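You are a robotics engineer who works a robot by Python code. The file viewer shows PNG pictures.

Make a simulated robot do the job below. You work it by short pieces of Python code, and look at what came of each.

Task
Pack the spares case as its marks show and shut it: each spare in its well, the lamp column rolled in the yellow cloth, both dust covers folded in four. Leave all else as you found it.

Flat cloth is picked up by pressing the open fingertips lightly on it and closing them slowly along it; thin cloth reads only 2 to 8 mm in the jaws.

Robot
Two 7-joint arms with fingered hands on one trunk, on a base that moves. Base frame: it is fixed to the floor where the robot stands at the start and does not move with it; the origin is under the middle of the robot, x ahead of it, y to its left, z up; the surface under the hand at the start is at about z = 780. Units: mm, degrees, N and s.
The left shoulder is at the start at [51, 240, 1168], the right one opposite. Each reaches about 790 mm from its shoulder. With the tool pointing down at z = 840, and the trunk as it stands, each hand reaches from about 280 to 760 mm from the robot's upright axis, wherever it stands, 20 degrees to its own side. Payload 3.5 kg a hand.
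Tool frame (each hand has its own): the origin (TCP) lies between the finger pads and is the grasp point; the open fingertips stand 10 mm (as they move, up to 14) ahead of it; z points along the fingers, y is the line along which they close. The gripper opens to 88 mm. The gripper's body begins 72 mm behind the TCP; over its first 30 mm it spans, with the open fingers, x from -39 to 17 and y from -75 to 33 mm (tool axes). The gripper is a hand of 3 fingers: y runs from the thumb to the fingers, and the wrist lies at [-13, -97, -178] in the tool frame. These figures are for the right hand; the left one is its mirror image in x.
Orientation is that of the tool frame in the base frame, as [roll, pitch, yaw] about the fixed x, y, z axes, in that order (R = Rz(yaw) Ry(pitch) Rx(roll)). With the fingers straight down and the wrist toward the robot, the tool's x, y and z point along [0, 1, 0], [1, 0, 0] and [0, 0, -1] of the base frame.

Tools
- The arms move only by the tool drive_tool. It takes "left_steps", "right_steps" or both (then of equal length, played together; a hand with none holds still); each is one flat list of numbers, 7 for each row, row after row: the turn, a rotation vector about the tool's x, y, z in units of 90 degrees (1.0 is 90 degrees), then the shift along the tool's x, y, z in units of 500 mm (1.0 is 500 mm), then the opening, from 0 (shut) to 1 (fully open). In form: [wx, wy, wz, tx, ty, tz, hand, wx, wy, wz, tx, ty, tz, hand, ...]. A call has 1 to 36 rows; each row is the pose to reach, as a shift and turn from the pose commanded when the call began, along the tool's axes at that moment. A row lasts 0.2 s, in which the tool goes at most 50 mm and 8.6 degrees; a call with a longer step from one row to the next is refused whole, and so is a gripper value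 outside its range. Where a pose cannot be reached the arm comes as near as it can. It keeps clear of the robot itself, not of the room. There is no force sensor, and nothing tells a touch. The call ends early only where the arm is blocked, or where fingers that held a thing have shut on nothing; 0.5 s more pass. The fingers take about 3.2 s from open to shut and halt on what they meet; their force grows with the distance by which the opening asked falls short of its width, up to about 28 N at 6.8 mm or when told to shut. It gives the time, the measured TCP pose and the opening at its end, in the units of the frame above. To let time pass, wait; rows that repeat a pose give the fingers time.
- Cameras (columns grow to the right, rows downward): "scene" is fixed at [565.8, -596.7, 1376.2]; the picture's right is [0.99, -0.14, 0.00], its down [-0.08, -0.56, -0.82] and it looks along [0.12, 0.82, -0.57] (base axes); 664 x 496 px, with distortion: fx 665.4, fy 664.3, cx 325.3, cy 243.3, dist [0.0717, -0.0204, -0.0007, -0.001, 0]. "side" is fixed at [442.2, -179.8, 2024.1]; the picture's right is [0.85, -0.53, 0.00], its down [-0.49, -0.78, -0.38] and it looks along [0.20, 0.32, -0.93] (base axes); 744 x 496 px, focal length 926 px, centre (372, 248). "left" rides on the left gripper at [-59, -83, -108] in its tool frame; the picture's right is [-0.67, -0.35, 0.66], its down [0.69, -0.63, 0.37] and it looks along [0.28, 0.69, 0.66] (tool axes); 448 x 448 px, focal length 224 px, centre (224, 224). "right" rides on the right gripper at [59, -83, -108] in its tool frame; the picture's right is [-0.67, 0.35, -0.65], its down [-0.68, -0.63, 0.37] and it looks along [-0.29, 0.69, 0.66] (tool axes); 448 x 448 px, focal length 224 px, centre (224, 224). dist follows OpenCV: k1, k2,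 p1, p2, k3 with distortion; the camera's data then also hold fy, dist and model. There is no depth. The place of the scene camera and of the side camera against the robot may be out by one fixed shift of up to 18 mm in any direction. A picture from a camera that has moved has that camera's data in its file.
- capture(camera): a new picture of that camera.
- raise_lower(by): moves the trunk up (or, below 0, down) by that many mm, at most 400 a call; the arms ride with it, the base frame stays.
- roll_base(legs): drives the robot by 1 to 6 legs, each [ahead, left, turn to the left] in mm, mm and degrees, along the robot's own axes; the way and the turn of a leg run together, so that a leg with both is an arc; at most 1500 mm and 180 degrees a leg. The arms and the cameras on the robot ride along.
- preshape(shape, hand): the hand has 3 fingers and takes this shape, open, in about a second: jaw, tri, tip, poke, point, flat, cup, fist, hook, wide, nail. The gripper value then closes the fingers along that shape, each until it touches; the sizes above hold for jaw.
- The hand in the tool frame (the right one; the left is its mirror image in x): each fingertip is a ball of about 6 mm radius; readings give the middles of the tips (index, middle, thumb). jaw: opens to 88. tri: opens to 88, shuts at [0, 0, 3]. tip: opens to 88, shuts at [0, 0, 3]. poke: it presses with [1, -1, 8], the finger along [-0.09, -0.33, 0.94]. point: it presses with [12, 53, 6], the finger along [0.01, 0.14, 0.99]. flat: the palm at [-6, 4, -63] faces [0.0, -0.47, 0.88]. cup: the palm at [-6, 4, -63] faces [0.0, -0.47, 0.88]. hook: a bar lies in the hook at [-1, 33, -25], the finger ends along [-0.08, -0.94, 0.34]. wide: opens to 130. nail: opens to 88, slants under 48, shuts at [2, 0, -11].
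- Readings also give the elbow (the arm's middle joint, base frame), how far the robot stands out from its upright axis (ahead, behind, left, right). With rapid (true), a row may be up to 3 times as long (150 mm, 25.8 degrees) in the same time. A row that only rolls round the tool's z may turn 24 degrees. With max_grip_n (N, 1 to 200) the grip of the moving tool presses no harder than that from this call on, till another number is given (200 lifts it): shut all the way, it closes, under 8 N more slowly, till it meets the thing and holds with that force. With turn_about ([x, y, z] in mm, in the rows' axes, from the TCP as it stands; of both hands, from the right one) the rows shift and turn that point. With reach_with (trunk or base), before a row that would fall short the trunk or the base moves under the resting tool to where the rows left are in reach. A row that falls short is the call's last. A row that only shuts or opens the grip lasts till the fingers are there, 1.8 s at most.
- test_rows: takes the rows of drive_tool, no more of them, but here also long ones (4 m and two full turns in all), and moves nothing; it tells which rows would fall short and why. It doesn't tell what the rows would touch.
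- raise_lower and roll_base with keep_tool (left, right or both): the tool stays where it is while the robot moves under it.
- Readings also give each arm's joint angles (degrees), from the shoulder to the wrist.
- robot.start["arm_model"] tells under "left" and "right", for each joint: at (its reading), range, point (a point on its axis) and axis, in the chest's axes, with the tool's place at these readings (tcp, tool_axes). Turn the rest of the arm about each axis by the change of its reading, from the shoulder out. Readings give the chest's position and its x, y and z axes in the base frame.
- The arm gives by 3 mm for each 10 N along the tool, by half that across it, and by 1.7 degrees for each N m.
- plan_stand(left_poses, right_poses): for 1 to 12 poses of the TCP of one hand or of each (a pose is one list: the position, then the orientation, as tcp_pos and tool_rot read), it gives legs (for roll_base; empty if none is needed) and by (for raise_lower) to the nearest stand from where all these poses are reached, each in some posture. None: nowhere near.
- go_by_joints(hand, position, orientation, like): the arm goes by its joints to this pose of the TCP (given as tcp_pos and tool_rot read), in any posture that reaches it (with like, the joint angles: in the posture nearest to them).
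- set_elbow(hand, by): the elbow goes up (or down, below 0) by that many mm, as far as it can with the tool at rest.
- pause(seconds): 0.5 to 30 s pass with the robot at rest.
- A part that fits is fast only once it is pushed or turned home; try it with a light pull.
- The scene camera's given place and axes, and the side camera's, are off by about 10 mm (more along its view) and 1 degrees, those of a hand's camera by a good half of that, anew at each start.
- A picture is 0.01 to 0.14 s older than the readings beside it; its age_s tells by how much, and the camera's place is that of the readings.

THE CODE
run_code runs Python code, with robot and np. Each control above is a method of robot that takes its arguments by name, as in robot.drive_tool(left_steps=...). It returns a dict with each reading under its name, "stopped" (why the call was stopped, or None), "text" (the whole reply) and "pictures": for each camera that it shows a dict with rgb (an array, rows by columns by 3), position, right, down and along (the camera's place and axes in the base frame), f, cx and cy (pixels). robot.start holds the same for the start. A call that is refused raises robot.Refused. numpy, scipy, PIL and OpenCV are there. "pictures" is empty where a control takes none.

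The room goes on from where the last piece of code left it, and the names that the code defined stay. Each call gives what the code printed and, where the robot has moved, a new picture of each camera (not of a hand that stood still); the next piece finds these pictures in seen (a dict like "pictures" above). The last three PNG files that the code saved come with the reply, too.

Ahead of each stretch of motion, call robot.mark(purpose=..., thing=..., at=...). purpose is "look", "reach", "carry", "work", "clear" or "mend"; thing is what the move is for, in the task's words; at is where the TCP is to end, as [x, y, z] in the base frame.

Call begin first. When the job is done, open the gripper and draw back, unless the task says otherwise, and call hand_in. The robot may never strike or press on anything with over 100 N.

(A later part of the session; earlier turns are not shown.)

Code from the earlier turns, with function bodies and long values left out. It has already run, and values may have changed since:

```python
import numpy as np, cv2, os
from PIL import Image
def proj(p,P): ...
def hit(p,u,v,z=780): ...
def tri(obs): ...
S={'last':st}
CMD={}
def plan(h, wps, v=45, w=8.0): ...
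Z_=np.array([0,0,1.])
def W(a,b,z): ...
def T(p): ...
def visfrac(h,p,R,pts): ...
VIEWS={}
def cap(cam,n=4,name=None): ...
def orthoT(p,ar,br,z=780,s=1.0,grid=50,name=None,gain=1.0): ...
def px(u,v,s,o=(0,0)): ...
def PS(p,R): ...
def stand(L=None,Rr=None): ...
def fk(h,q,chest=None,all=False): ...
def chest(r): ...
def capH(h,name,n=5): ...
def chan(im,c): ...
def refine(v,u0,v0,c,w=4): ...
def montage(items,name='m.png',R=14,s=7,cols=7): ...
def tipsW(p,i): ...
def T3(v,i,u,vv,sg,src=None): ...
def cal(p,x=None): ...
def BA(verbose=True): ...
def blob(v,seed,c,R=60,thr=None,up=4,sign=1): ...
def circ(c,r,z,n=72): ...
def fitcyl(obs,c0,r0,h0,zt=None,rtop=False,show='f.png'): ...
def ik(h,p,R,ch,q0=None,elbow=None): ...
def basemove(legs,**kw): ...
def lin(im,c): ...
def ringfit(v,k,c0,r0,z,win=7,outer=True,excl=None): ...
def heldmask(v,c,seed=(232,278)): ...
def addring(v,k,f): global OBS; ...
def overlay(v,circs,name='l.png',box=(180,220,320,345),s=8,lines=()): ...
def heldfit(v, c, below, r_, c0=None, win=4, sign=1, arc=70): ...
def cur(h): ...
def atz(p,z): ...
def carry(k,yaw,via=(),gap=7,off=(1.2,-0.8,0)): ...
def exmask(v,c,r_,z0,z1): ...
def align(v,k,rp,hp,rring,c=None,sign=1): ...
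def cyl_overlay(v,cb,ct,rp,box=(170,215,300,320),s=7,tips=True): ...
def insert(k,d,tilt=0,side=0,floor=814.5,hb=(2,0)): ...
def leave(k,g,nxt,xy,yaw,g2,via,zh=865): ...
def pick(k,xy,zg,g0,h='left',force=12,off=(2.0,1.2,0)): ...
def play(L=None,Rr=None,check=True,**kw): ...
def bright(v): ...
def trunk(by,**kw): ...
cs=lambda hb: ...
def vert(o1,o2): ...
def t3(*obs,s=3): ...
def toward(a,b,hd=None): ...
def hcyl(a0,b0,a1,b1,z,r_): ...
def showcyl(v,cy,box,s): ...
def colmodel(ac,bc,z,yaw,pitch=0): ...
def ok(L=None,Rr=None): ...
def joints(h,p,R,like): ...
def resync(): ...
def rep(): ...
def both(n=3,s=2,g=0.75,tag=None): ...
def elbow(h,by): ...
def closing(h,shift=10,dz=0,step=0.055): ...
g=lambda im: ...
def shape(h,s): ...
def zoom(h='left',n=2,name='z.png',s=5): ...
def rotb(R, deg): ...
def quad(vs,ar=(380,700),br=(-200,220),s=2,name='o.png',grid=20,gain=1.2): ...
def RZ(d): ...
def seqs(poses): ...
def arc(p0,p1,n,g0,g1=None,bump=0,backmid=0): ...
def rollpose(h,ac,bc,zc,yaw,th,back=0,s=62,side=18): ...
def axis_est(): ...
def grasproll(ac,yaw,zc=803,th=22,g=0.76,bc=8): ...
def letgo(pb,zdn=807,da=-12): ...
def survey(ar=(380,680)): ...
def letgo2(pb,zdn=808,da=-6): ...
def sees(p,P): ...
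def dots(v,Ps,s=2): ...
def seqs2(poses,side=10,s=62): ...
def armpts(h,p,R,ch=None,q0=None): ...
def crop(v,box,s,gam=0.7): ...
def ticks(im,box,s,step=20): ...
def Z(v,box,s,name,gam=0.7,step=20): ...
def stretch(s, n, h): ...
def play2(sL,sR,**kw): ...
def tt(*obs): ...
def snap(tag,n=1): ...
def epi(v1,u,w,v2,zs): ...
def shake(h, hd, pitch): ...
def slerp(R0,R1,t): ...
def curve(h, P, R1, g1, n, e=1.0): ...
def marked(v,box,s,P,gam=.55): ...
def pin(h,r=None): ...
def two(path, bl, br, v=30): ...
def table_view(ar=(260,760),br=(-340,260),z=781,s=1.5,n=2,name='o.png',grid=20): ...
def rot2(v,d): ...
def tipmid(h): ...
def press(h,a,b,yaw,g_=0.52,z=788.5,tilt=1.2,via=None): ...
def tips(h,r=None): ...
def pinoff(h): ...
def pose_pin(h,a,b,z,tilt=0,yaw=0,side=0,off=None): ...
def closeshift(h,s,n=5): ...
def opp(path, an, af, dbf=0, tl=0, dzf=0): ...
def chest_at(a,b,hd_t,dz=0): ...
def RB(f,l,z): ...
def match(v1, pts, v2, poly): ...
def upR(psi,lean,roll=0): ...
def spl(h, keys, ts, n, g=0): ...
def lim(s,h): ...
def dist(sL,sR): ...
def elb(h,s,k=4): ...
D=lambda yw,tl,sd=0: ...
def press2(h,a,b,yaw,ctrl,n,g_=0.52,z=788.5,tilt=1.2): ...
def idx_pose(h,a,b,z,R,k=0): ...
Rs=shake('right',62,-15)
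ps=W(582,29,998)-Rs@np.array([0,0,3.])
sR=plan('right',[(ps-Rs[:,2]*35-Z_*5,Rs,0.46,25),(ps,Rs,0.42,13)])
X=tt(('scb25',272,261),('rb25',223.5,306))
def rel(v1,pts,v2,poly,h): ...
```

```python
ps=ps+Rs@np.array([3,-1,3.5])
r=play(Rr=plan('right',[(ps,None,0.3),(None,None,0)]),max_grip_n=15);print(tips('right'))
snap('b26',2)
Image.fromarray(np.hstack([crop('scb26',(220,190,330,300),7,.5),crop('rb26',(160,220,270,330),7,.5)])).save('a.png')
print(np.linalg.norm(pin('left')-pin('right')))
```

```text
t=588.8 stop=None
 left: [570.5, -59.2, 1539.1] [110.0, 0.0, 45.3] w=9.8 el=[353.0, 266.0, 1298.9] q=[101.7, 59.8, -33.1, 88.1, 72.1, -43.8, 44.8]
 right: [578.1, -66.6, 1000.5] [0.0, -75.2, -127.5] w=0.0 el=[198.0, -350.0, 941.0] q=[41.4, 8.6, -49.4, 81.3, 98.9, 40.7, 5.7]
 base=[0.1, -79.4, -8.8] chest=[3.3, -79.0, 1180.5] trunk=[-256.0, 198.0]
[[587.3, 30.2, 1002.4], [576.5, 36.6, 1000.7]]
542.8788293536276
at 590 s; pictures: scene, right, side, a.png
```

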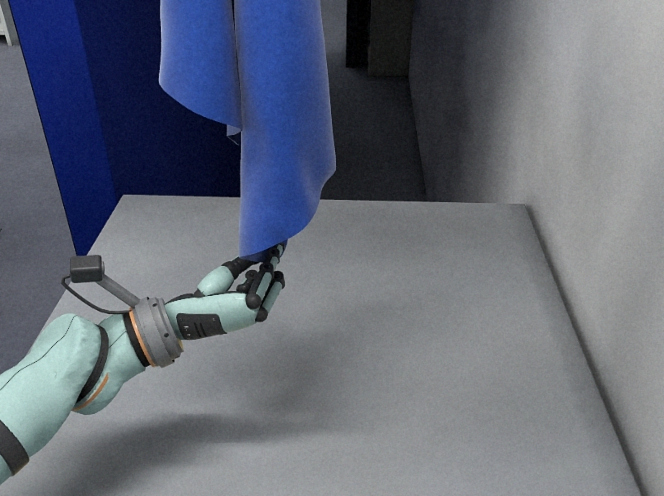

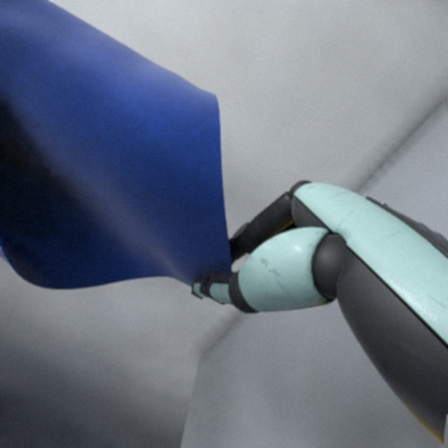

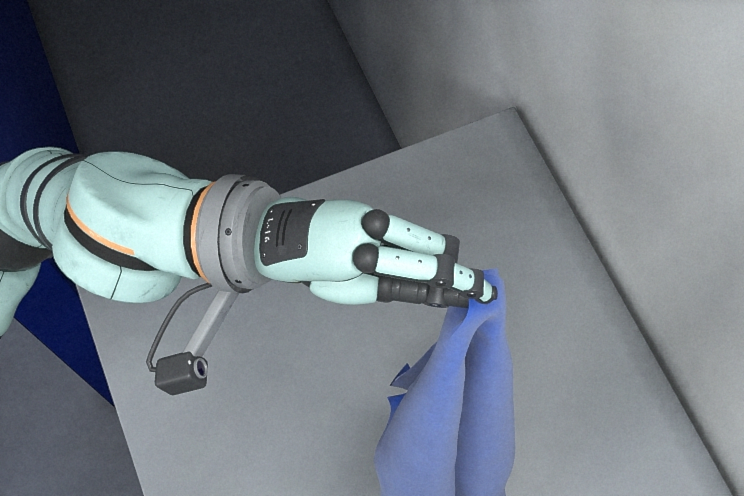

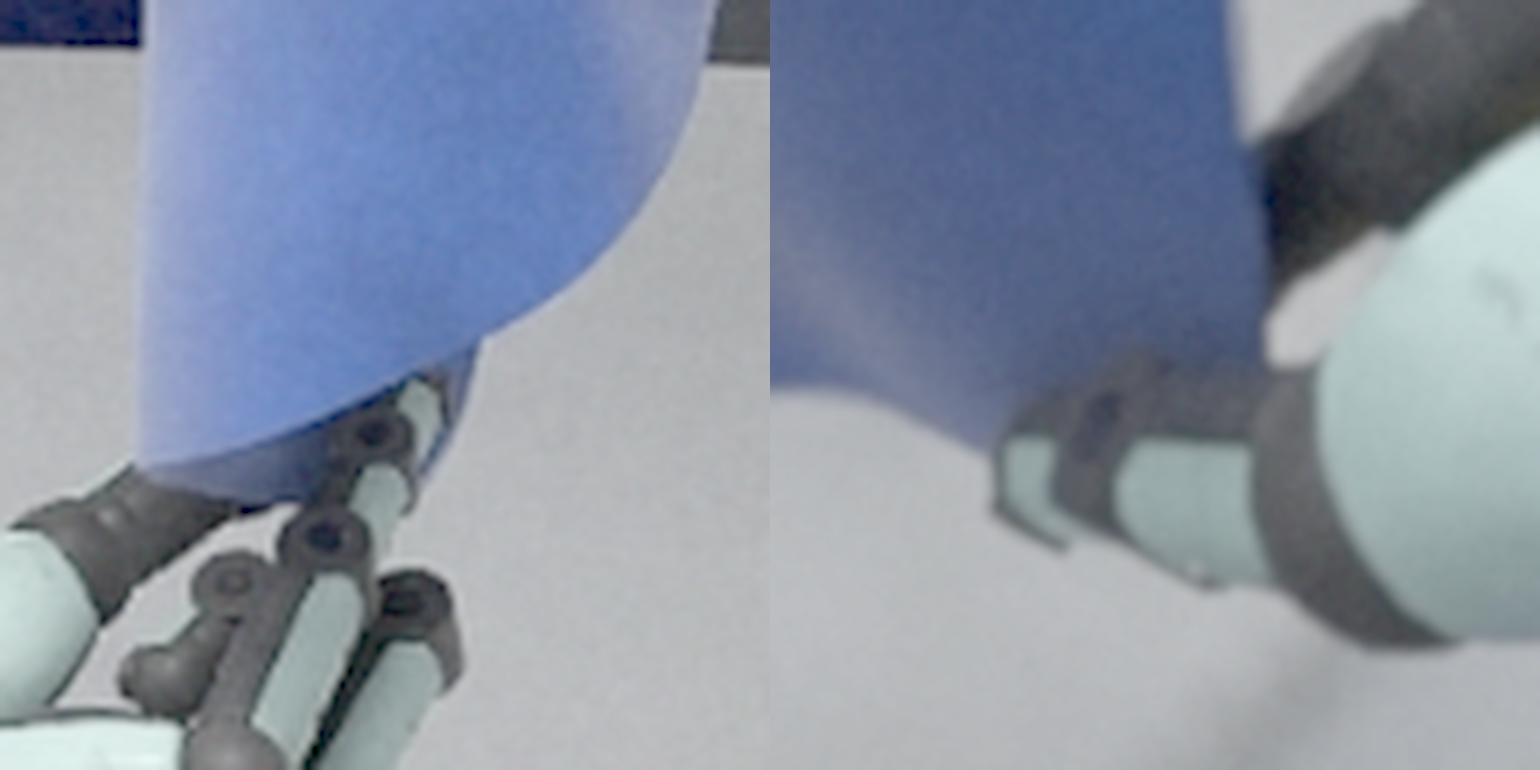

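```python
Rl1=shake('left',-45,5);Rr1=D(55,70)
kL=[(570,215,1350,slerp(CMD['left'][1],Rl1,0.45)),(525,130,990,Rl1)]
kR=[(575,-130,1200,slerp(CMD['right'][1],Rr1,0.5)),(560,-40,1460,Rr1)]
sL=spl('left',kL,[10,21],21);sR=spl('right',kR,[10,21],21)
print(lim(sL,'left'),lim(sR,'right'),dist(sL,sR),ok(sL,sR));elb('left',sL,4);elb('right',sR,4)
```

```text
(np.float64(39.0), np.float64(4.5)) (np.float64(29.2), np.float64(4.8)) [510, 481, 456, 437, 422, 410, 400, 392, 385, 376, 366, 356, 347, 342, 341, 347, 362, 386, 417, 456, 501] True
left 3 [ 81.  71. -23.  99.  68. -39.  62.] 0.0 [ 264.  388. 1239.] [ 407.  238. 1438.]
left 7 [ 56.  77.  -9. 107.  62. -35.  78.] 0.0 [ 213.  427. 1182.] [ 395.  294. 1360.]
left 11 [ 33.  65.   6. 117.  51. -41.  94.] 0.0 [ 185.  424. 1088.] [ 377.  302. 1263.]
left 15 [ 19.  44.   6. 127.  36. -48. 105.] 0.0 [151. 366. 973.] [ 355.  263. 1148.]
left 19 [  6.  20.  -2. 126.  19. -41. 106.] 0.0 [ 83. 264. 893.] [ 331.  201. 1023.]
left 20 [  3.  15.  -4. 123.  15. -37. 106.] 0.0 [ 64. 238. 884.] [325. 184. 992.]
right 3 [ 44.  29. -48. 100. 113.  38. -12.] 0.0 [ 273. -414.  979.] [ 428. -174. 1012.]
right 7 [ 51.  49. -47. 110. 122.  33. -20.] 0.0 [ 284. -491. 1056.] [ 439. -252. 1092.]
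right 11 [ 65.  62. -50. 113. 132.  28. -26.] 0.0 [ 291. -522. 1145.] [ 448. -285. 1185.]
right 15 [ 89.  67. -61. 109. 145.  22. -36.] 0.0 [ 301. -510. 1243.] [ 453. -270. 1290.]
right 19 [116.  63. -78.  96. 156.  13. -43.] 0.0 [ 299. -461. 1342.] [ 454. -227. 1403.]
right 20 [122.  60. -81.  92. 158.   9. -43.] 0.0 [ 295. -443. 1364.] [ 454. -214. 1432.]
at 593 s; pictures: scene, side
```

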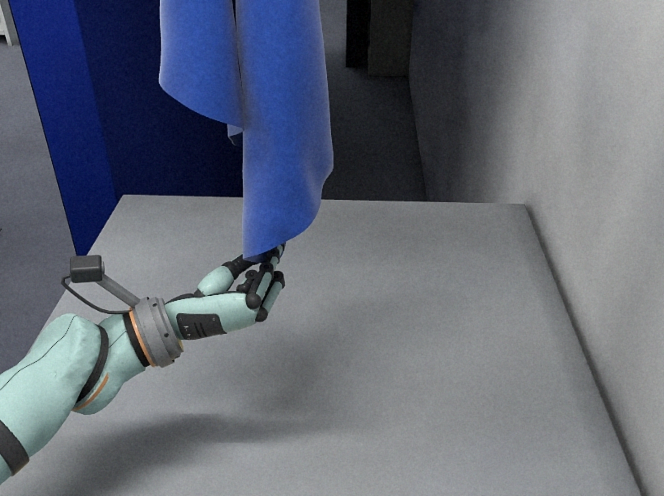

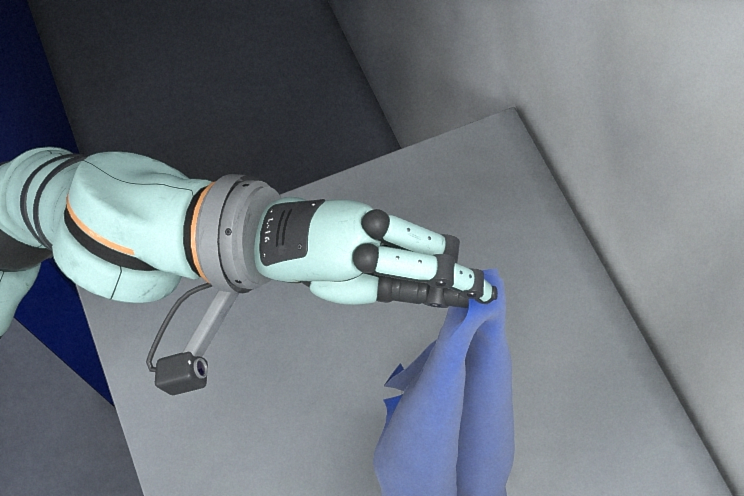

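```python
kL=[(570,235,1340,slerp(CMD['left'][1],Rl1,0.45)),(525,165,1000,Rl1)]
kR=[(575,-165,1210,slerp(CMD['right'][1],Rr1,0.5)),(560,-40,1460,Rr1)]
sL=spl('left',kL,[10,21],21);sR=spl('right',kR,[10,21],21)
print(lim(sL,'left'),lim(sR,'right'),dist(sL,sR),ok(sL,sR))
robot.mark(purpose='mend',thing='blue dust cover',at=W(560,-40,1460).tolist())
r=play(L=sL,Rr=sR);print(tips('left'),tips('right'),T(np.array(r['left_elbow'])))
snap('b27',1)
```

```text
(np.float64(36.2), np.float64(4.5)) (np.float64(34.1), np.float64(4.8)) [507, 477, 455, 438, 428, 423, 422, 422, 422, 421, 417, 411, 405, 399, 396, 397, 404, 418, 440, 469, 505] True
t=601.4 stop=None
 left: [538.7, 74.5, 997.6] [178.9, 84.8, 124.1] w=9.8 el=[104.0, 255.0, 894.0] q=[2.2, 20.7, 0.0, 123.7, 24.1, -36.8, 104.0]
 right: [544.3, -133.6, 1462.2] [110.0, -0.2, 135.6] w=0.0 el=[209.0, -483.0, 1377.0] q=[126.4, 60.4, -86.8, 91.5, 144.2, 10.9, -26.3]
 base=[0.1, -79.4, -8.8] chest=[2.4, -79.7, 1180.6] trunk=[-256.0, 198.0]
[[528.7, 168.7, 999.1], [519.5, 162.9, 998.4]] [[561.2, -37.2, 1465.0], [559.9, -41.8, 1452.8]] [ 60.49 268.67 894.  ]
at 602 s; pictures: scene, right, left, side
```

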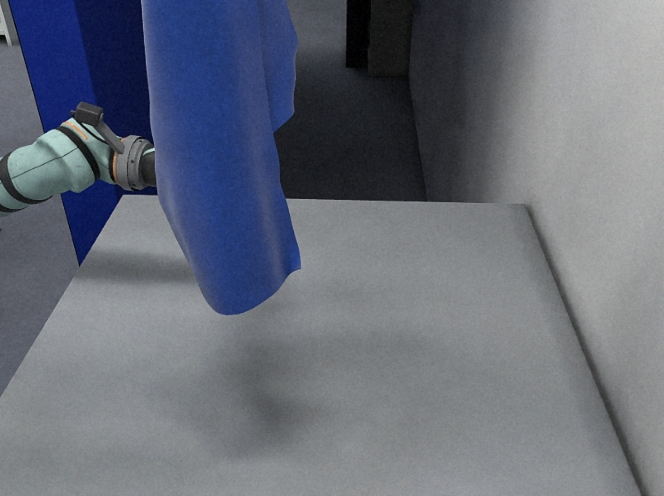

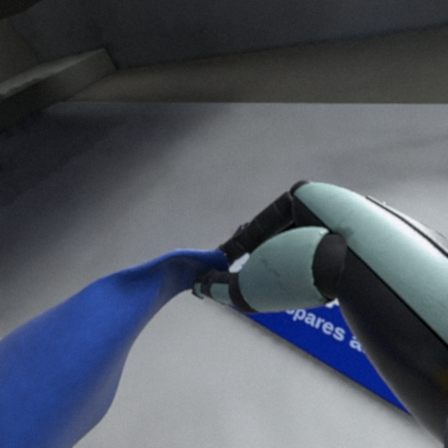

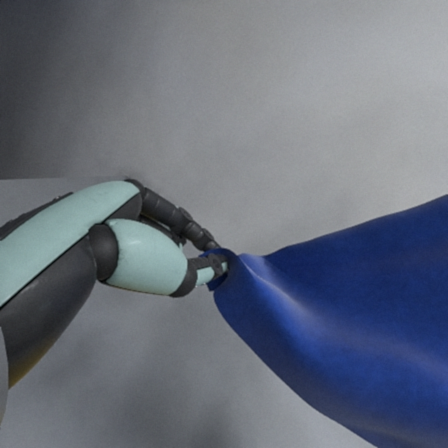

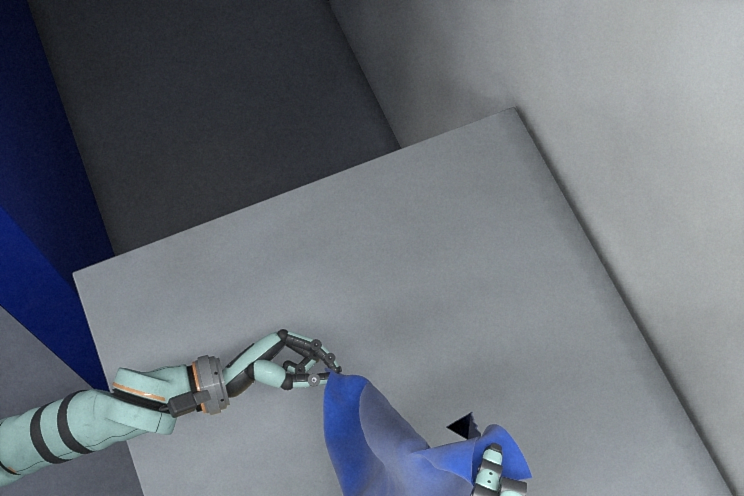

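```python
r=play(L=plan('left',[(None,None,0.5)]))
r=robot.pause(seconds=1.5);S['last']=r
for i in range(2):snap('b28',3)
Z('scb28',(100,0,380,360),3.2,'a.png',0.5)
Z('lb28',(150,0,448,448),2.6,'b.png',0.5)
Z('sib28',(340,360,560,496),5,'c.png',0.5)
```

```text
t=606.5 stop=None
 left: [538.9, 74.9, 998.0] [180.0, 84.8, 125.7] w=43.7 el=[104.0, 252.0, 893.0] q=[2.3, 20.0, 0.2, 123.9, 23.6, -37.4, 104.2]
 right: [544.0, -133.7, 1462.1] [110.0, -0.2, 135.6] w=0.0 el=[209.0, -483.0, 1377.0] q=[126.4, 60.5, -86.9, 91.6, 144.2, 11.1, -26.4]
 base=[0.1, -79.4, -8.8] chest=[2.3, -79.6, 1180.6] trunk=[-256.0, 198.0]
at 610 s; pictures: scene, left, side, a.png, b.png, c.png
```

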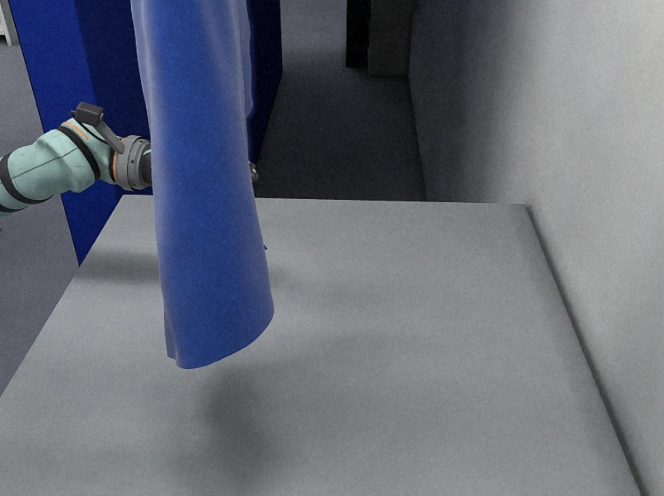

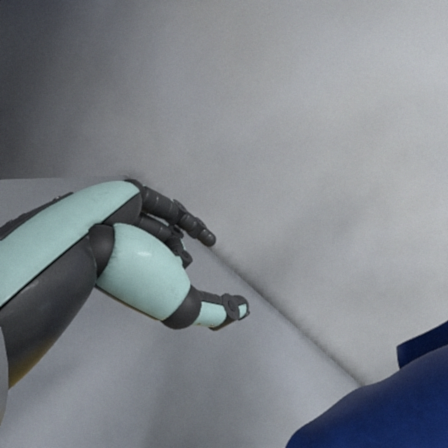

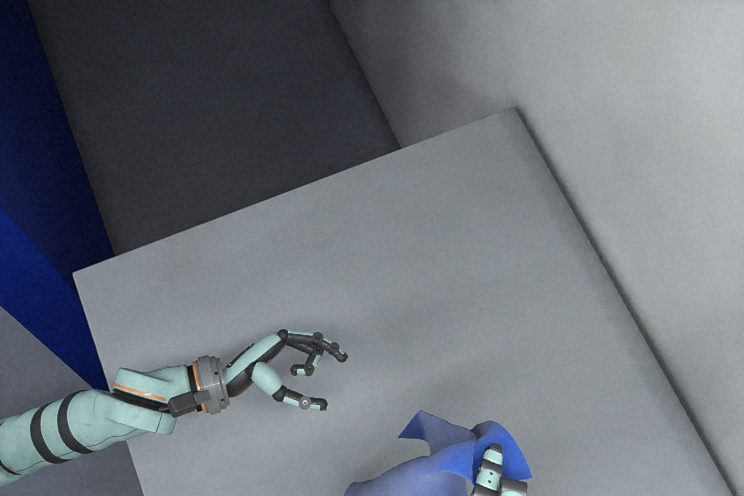

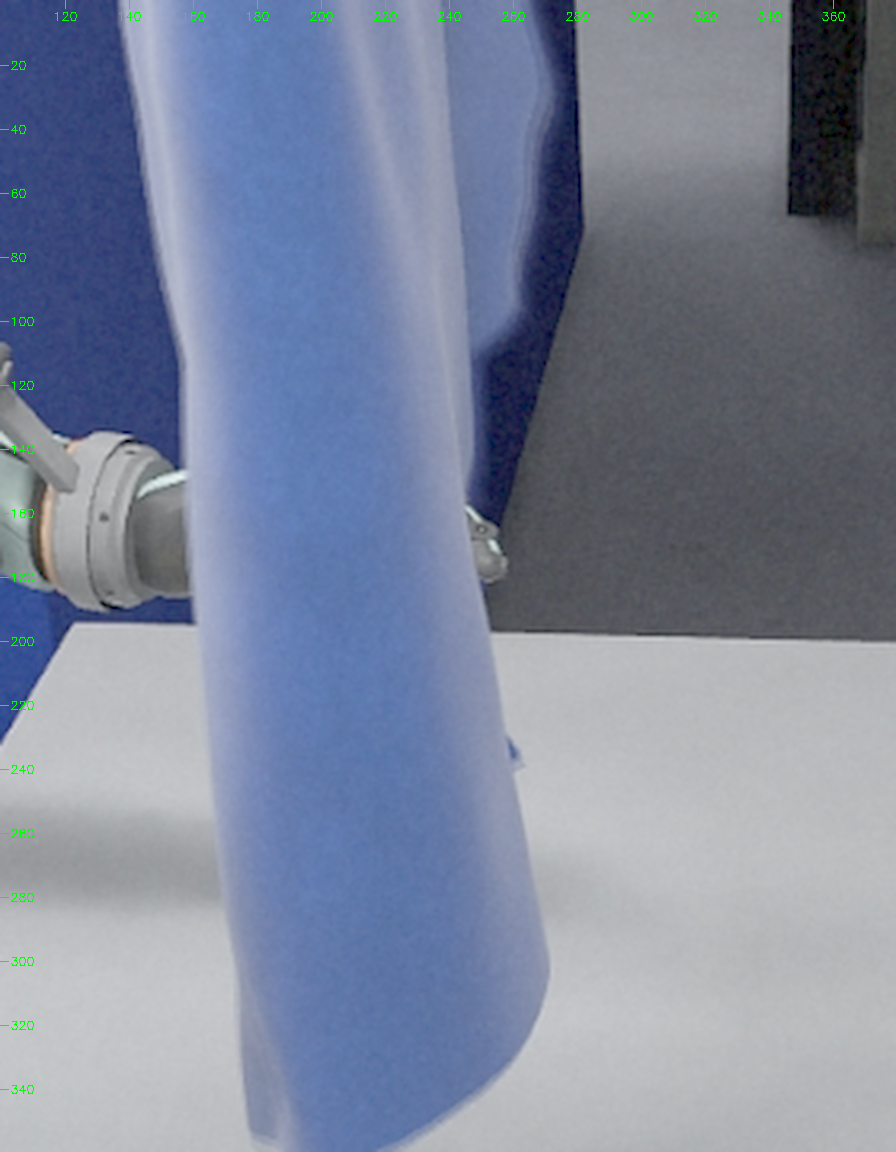

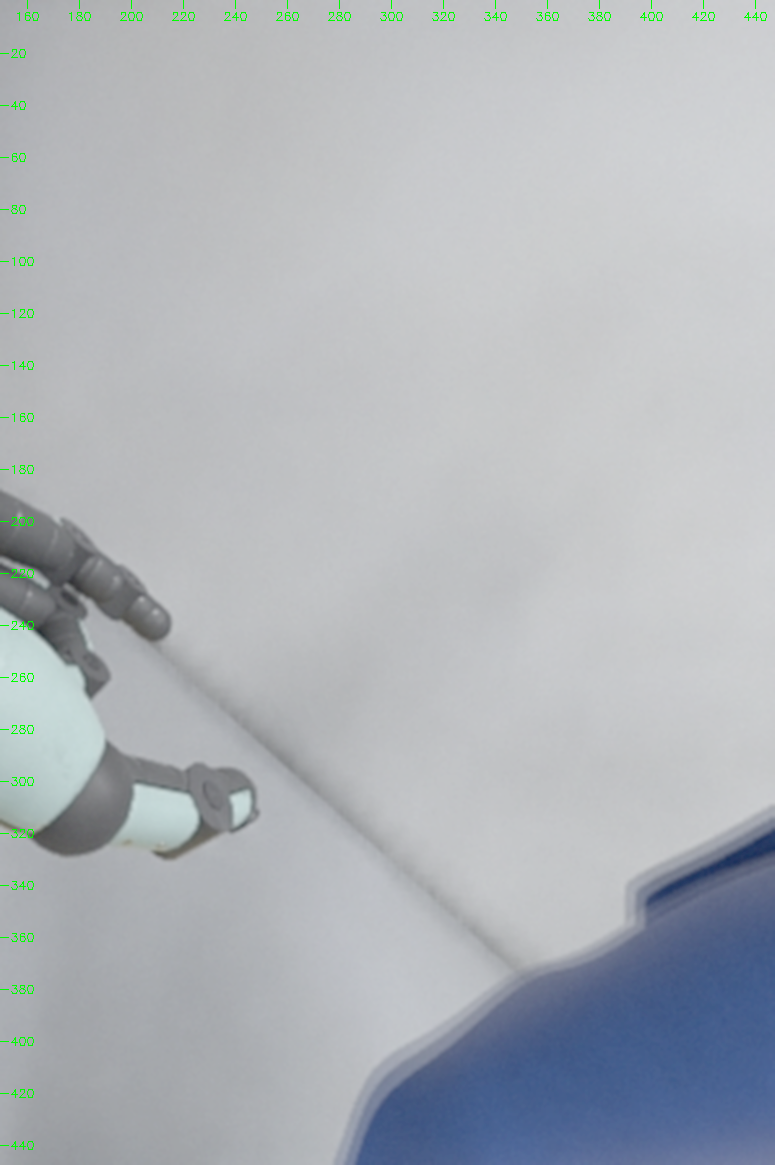

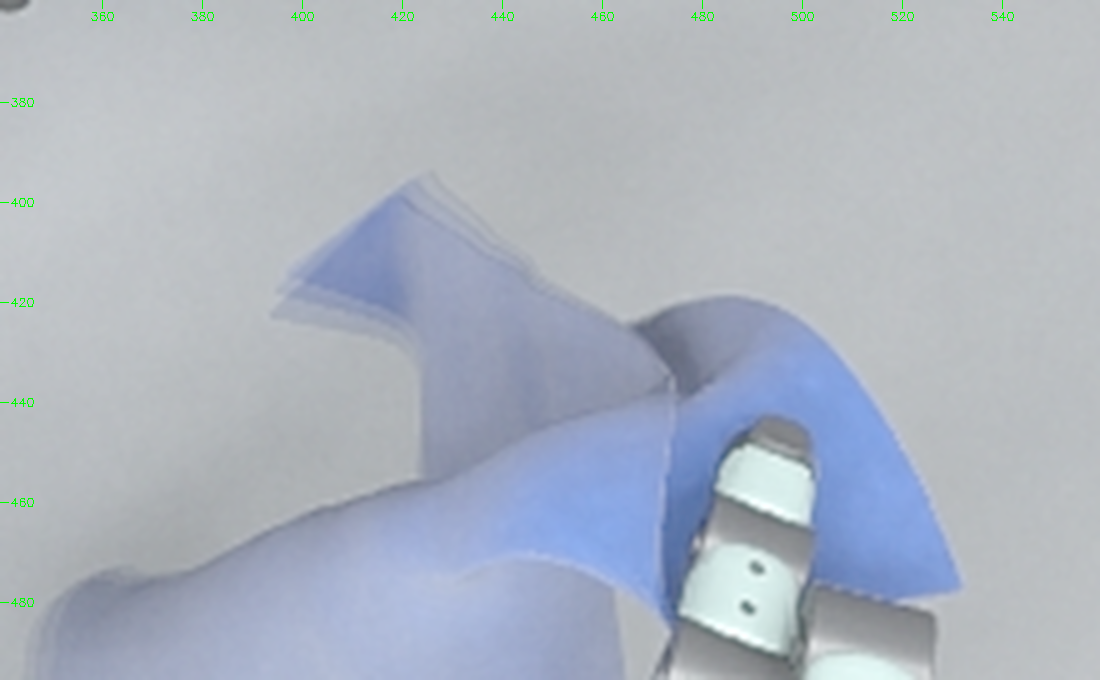

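```python
import inspect
snap('c1',2)
for v,f in [('sic1','a.png'),('scc1','b.png'),('lc1','c.png')]:
    im=VIEWS[v]['rgb'];print(im.shape)
    Z(v,(0,0,im.shape[1],im.shape[0]),2,f,0.7,50)
```

```text
(496, 744, 3)
(496, 664, 3)
(448, 448, 3)
at 613 s; pictures: a.png, b.png, c.png
```

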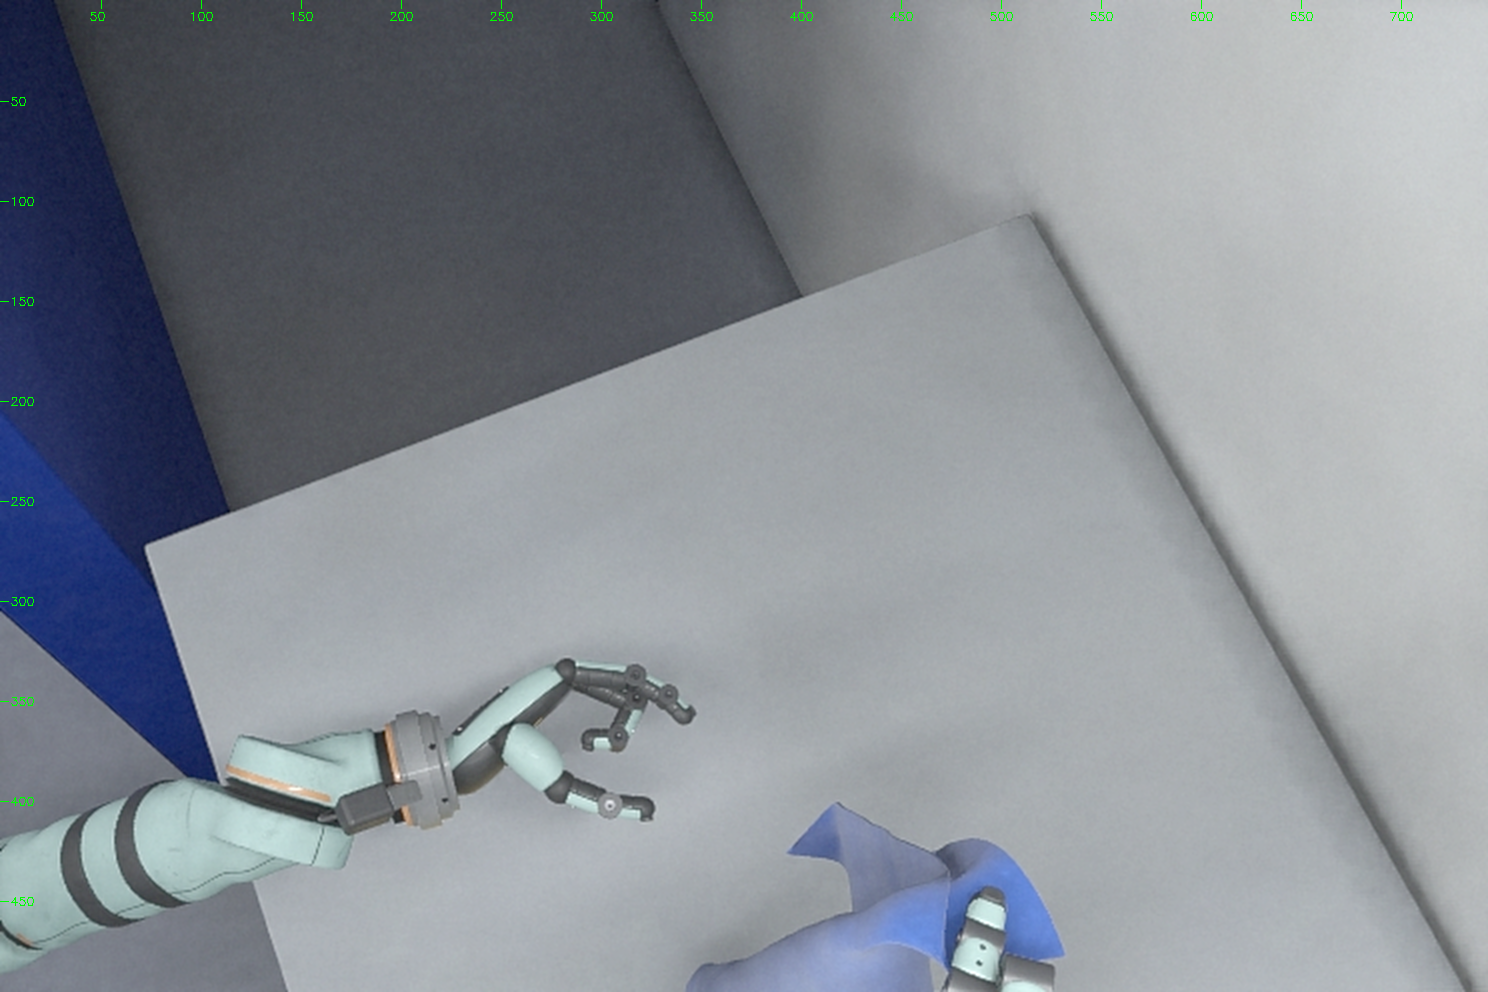

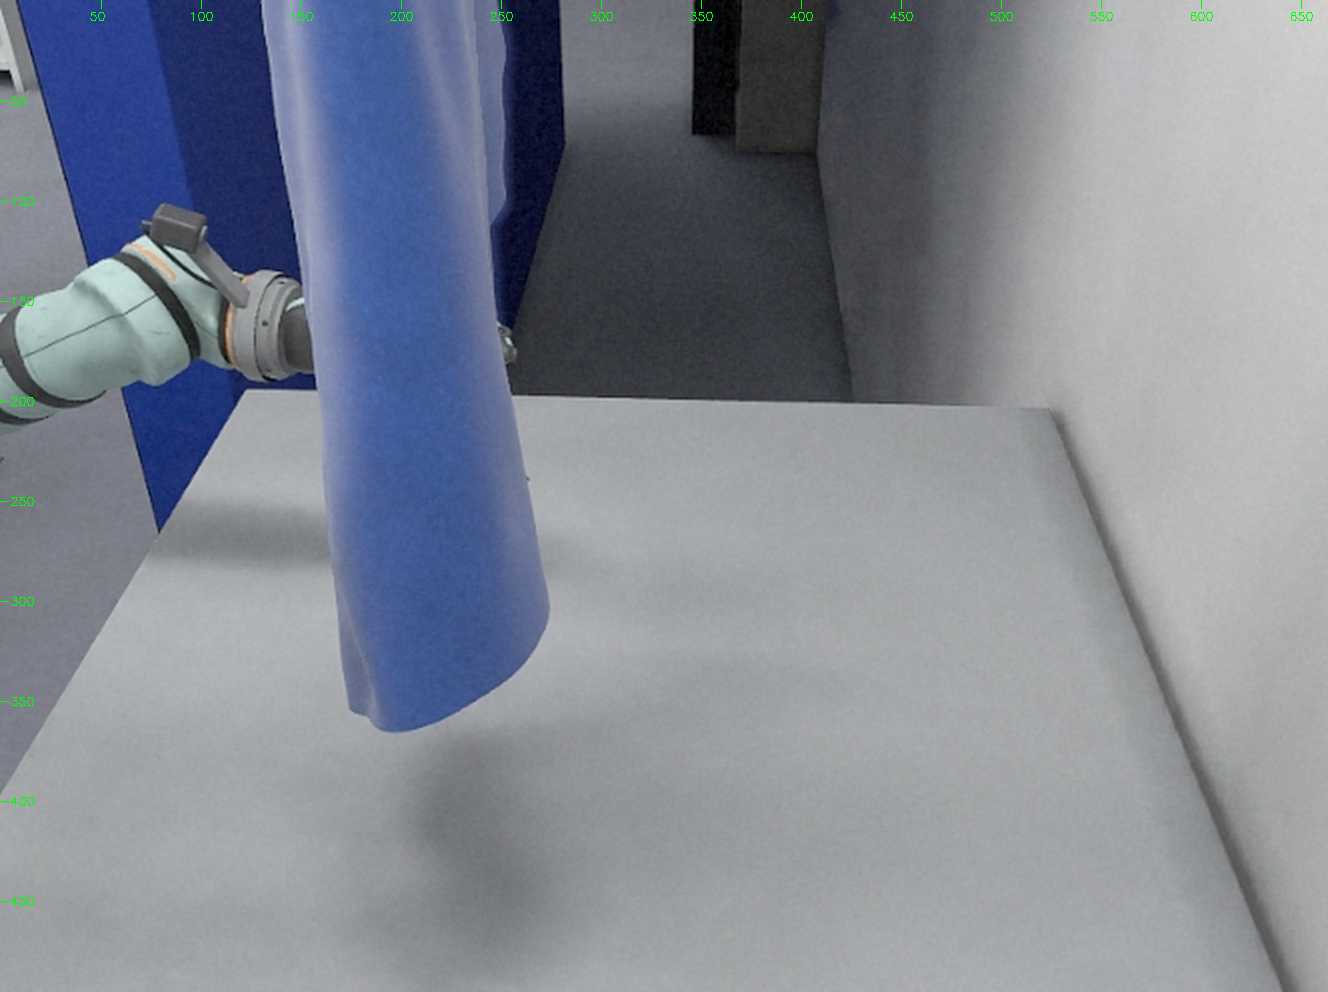

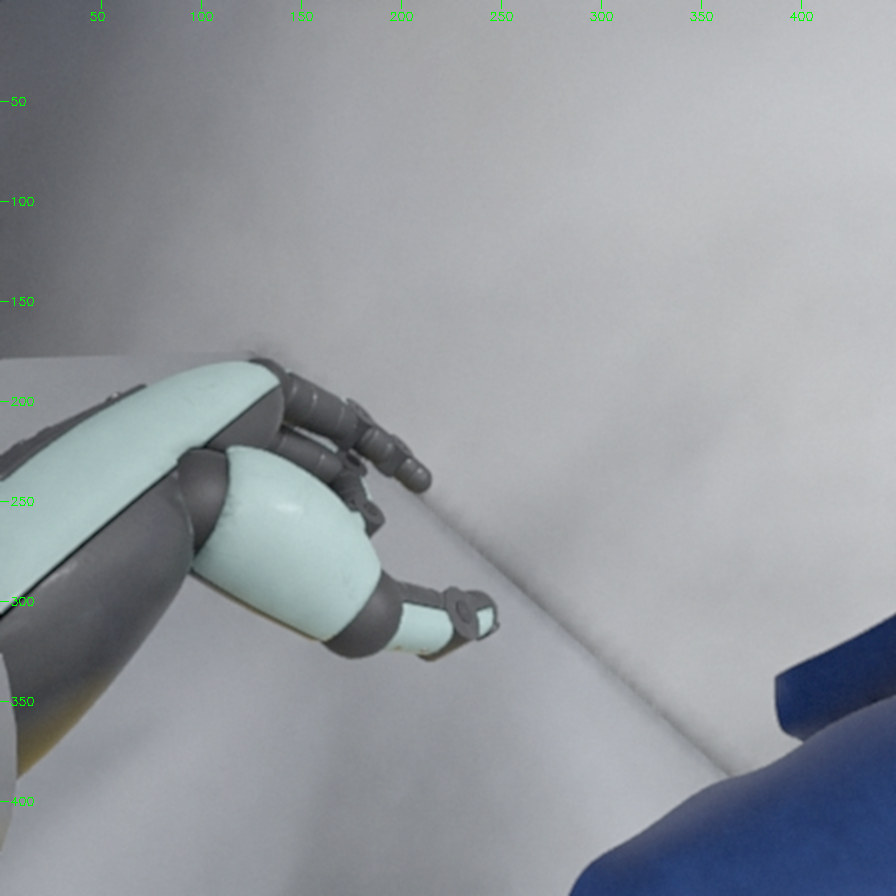

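```python
Z('sic1',(330,380,550,496),6,'a.png',0.8,10)
Z('lc1',(330,270,448,448),6,'b.png',0.45,10)
Z('rc1',(0,0,448,448),2,'c.png',0.6,50)
```

```text
at 613 s; pictures: a.png, b.png, c.png
```

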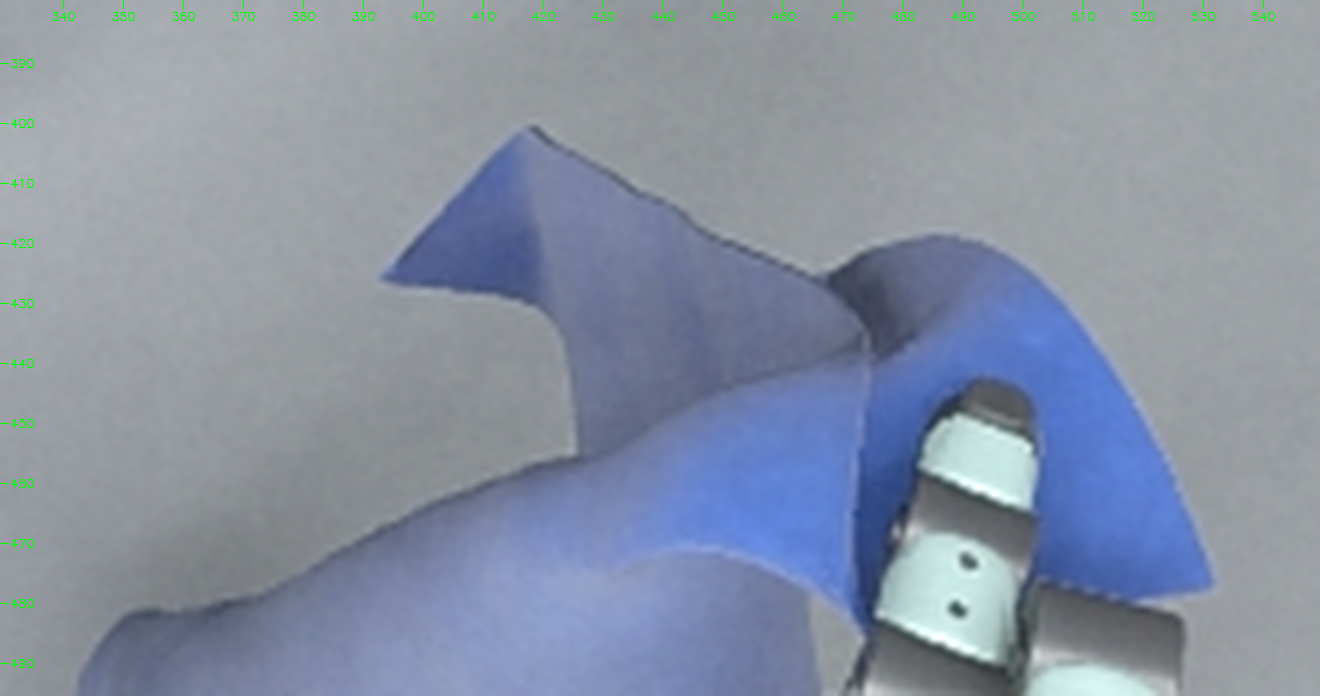

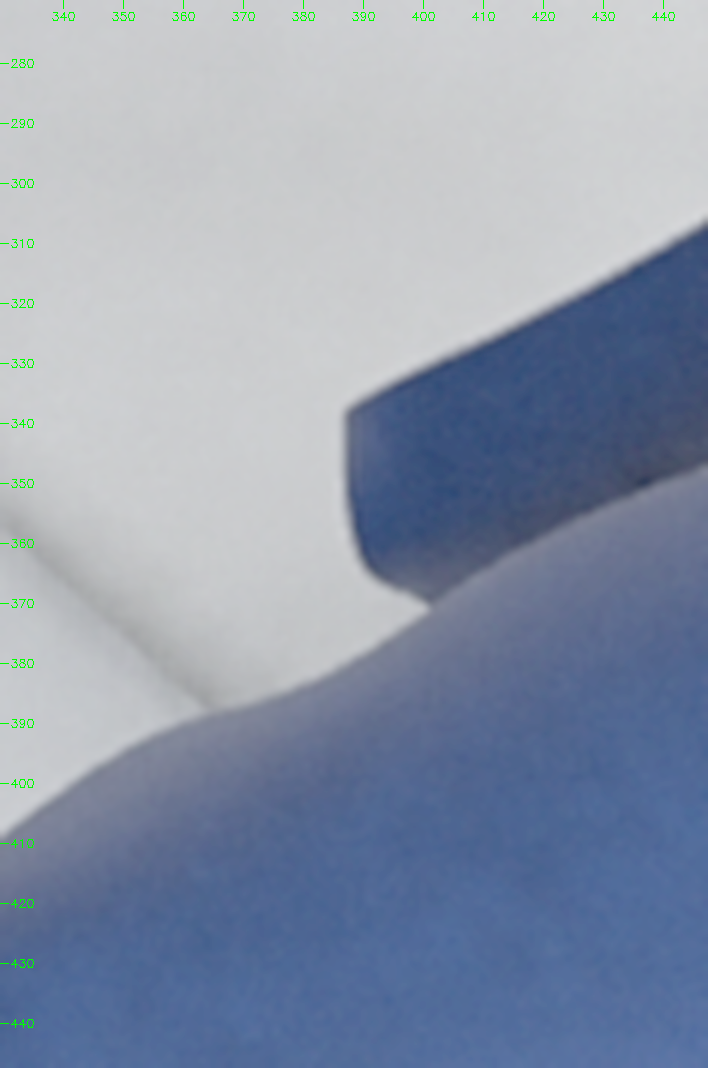

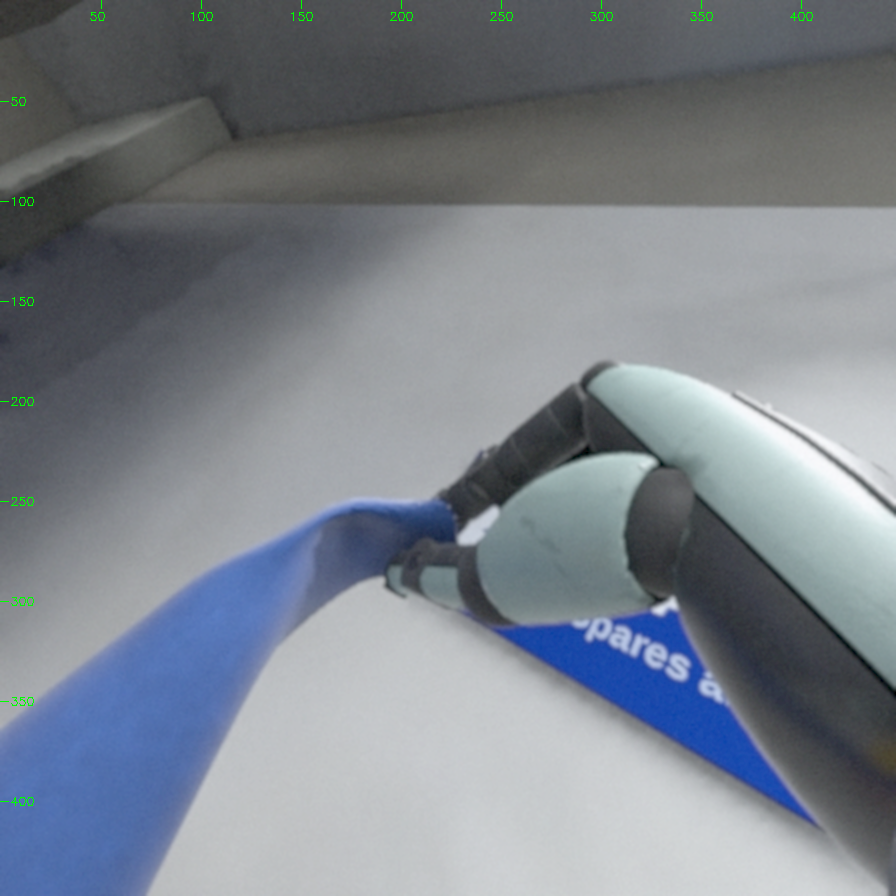

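```python
print('pin',T(pin('right')))
polyL=[(448,306),(387,338),(388,356),(392,366),(401,371)]
print('side->left');match('sic1',[(393,426),(418,401),(420,431),(425,445),(440,413),(466,425)],'lc1',polyL)
polyS=[(250,0),(252,60),(252,100),(245,112),(247,170),(263,239),(274,300)]
print('side->scene');match('sic1',[(393,426),(418,401),(420,431),(440,413),(466,425),(532,477),(487,419),(345,490)],'scc1',polyS)
for z in (1100,1050,1000,950):
    X=hit(cal('sic1'),393,426,z);print(z,T(X).round(),proj(cal('scc1'),X).round(),proj(cal('lc1'),X).round())
    X=hit(cal('sic1'),418,401,z);print(z,T(X).round(),proj(cal('scc1'),X).round(),proj(cal('lc1'),X).round())
Z('scc1',(120,0,300,380),4,'a.png',0.7,20)
```

```text
pin [ 560.31  -39.62 1458.78]
side->left
(393, 426) [ 545.   60. 1075.] [448. 306.] 74.1
(418, 401) [ 569.   62. 1067.] [429. 316.] 125.2
(420, 431) [ 567.   44. 1074.] [446. 307.] 74.3
(425, 445) [ 570.   34. 1074.] [448. 306.] 51.8
(440, 413) [ 585.   43. 1079.] [448. 306.] 109.8
(466, 425) [ 605.   23. 1078.] [448. 306.] 97.4
side->scene
(393, 426) [ 556.   72. 1085.] [246. 150.] 0.3
(418, 401) [ 571.   60. 1219.] [250.   8.] 0.1
(420, 431) [ 570.   46. 1155.] [252.  90.] 0.2
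(440, 413) [ 578.   40. 1232.] [250.   0.] 12.4
(466, 425) [ 587.   20. 1238.] [250.   0.] 32.0
(532, 477) [ 606.  -42. 1257.] [250.   0.] 67.8
(487, 419) [ 596.   15. 1242.] [250.   0.] 60.9
(345, 490) [534.  66. 900.] [274. 298.] 91.2
1100 [ 555.   70. 1100.] [243. 136.] [439. 237.]
1100 [ 587.   83. 1100.] [279. 131.] [399. 214.]
1050 [ 560.   78. 1050.] [253. 179.] [362. 274.]
1050 [ 594.   92. 1050.] [289. 173.] [337. 246.]
1000 [ 565.   87. 1000.] [262. 217.] [303. 302.]
1000 [ 601.  102. 1000.] [298. 211.] [289. 272.]
950 [570.  96. 950.] [270. 251.] [256. 325.]
950 [608. 111. 950.] [305. 244.] [250. 293.]
at 613 s; pictures: a.png
```

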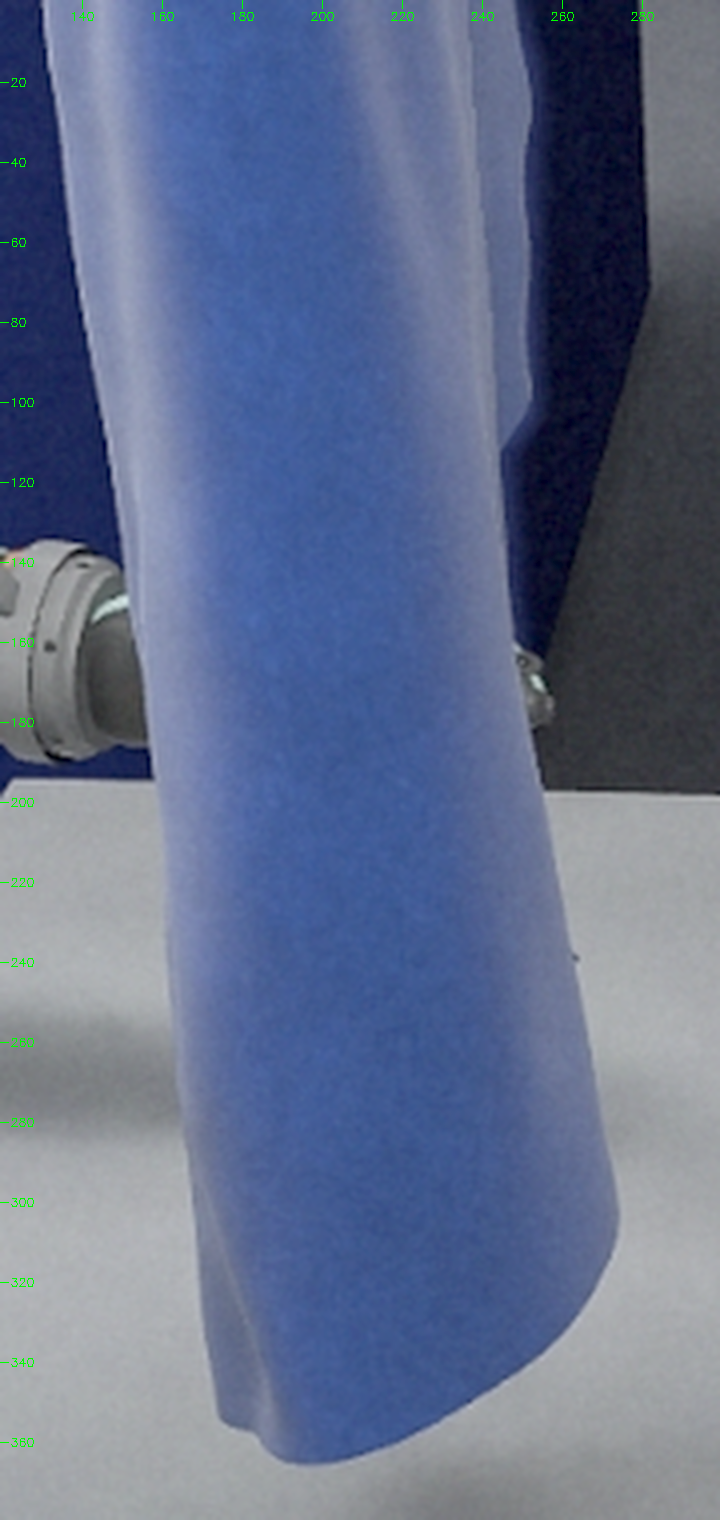

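```python
tt(('sic1',532,477),('lc1',387,338))
tt(('sic1',532,477),('scc1',263,239))
tt(('lc1',387,338),('scc1',263,239))
tt(('sic1',418,401),('scc1',252,100))
tt(('sic1',487,419),('lc1',387,338))
ims=[]
for i in range(4):
    cap('side',1,'tmp');a=crop('tmp',(330,380,550,496),3,0.8);cap('scene',1,'tmp2');b=crop('tmp2',(120,0,340,116),3,0.7)
    ims.append(np.hstack([a,b]))
    import time;time.sleep(0.2)
Image.fromarray(np.vstack(ims)).save('a.png')
```

```text
[ 665.   -35.3 1005.3] [[-5.4, 17.9], [-10.8, -16.8]]
[ 624.2  -38.3 1073.9] [[-30.4, 28.3], [46.5, -15.9]]
[ 576.4   14.2 1021.5] [[0.0, 0.2], [0.1, -0.1]]
[ 573.9   73.5 1137. ] [[-7.3, 5.7], [9.3, -2.2]]
[ 629.3   20.8 1023.9] [[-12.0, 36.7], [-24.2, -41.0]]
at 613 s; pictures: a.png
```

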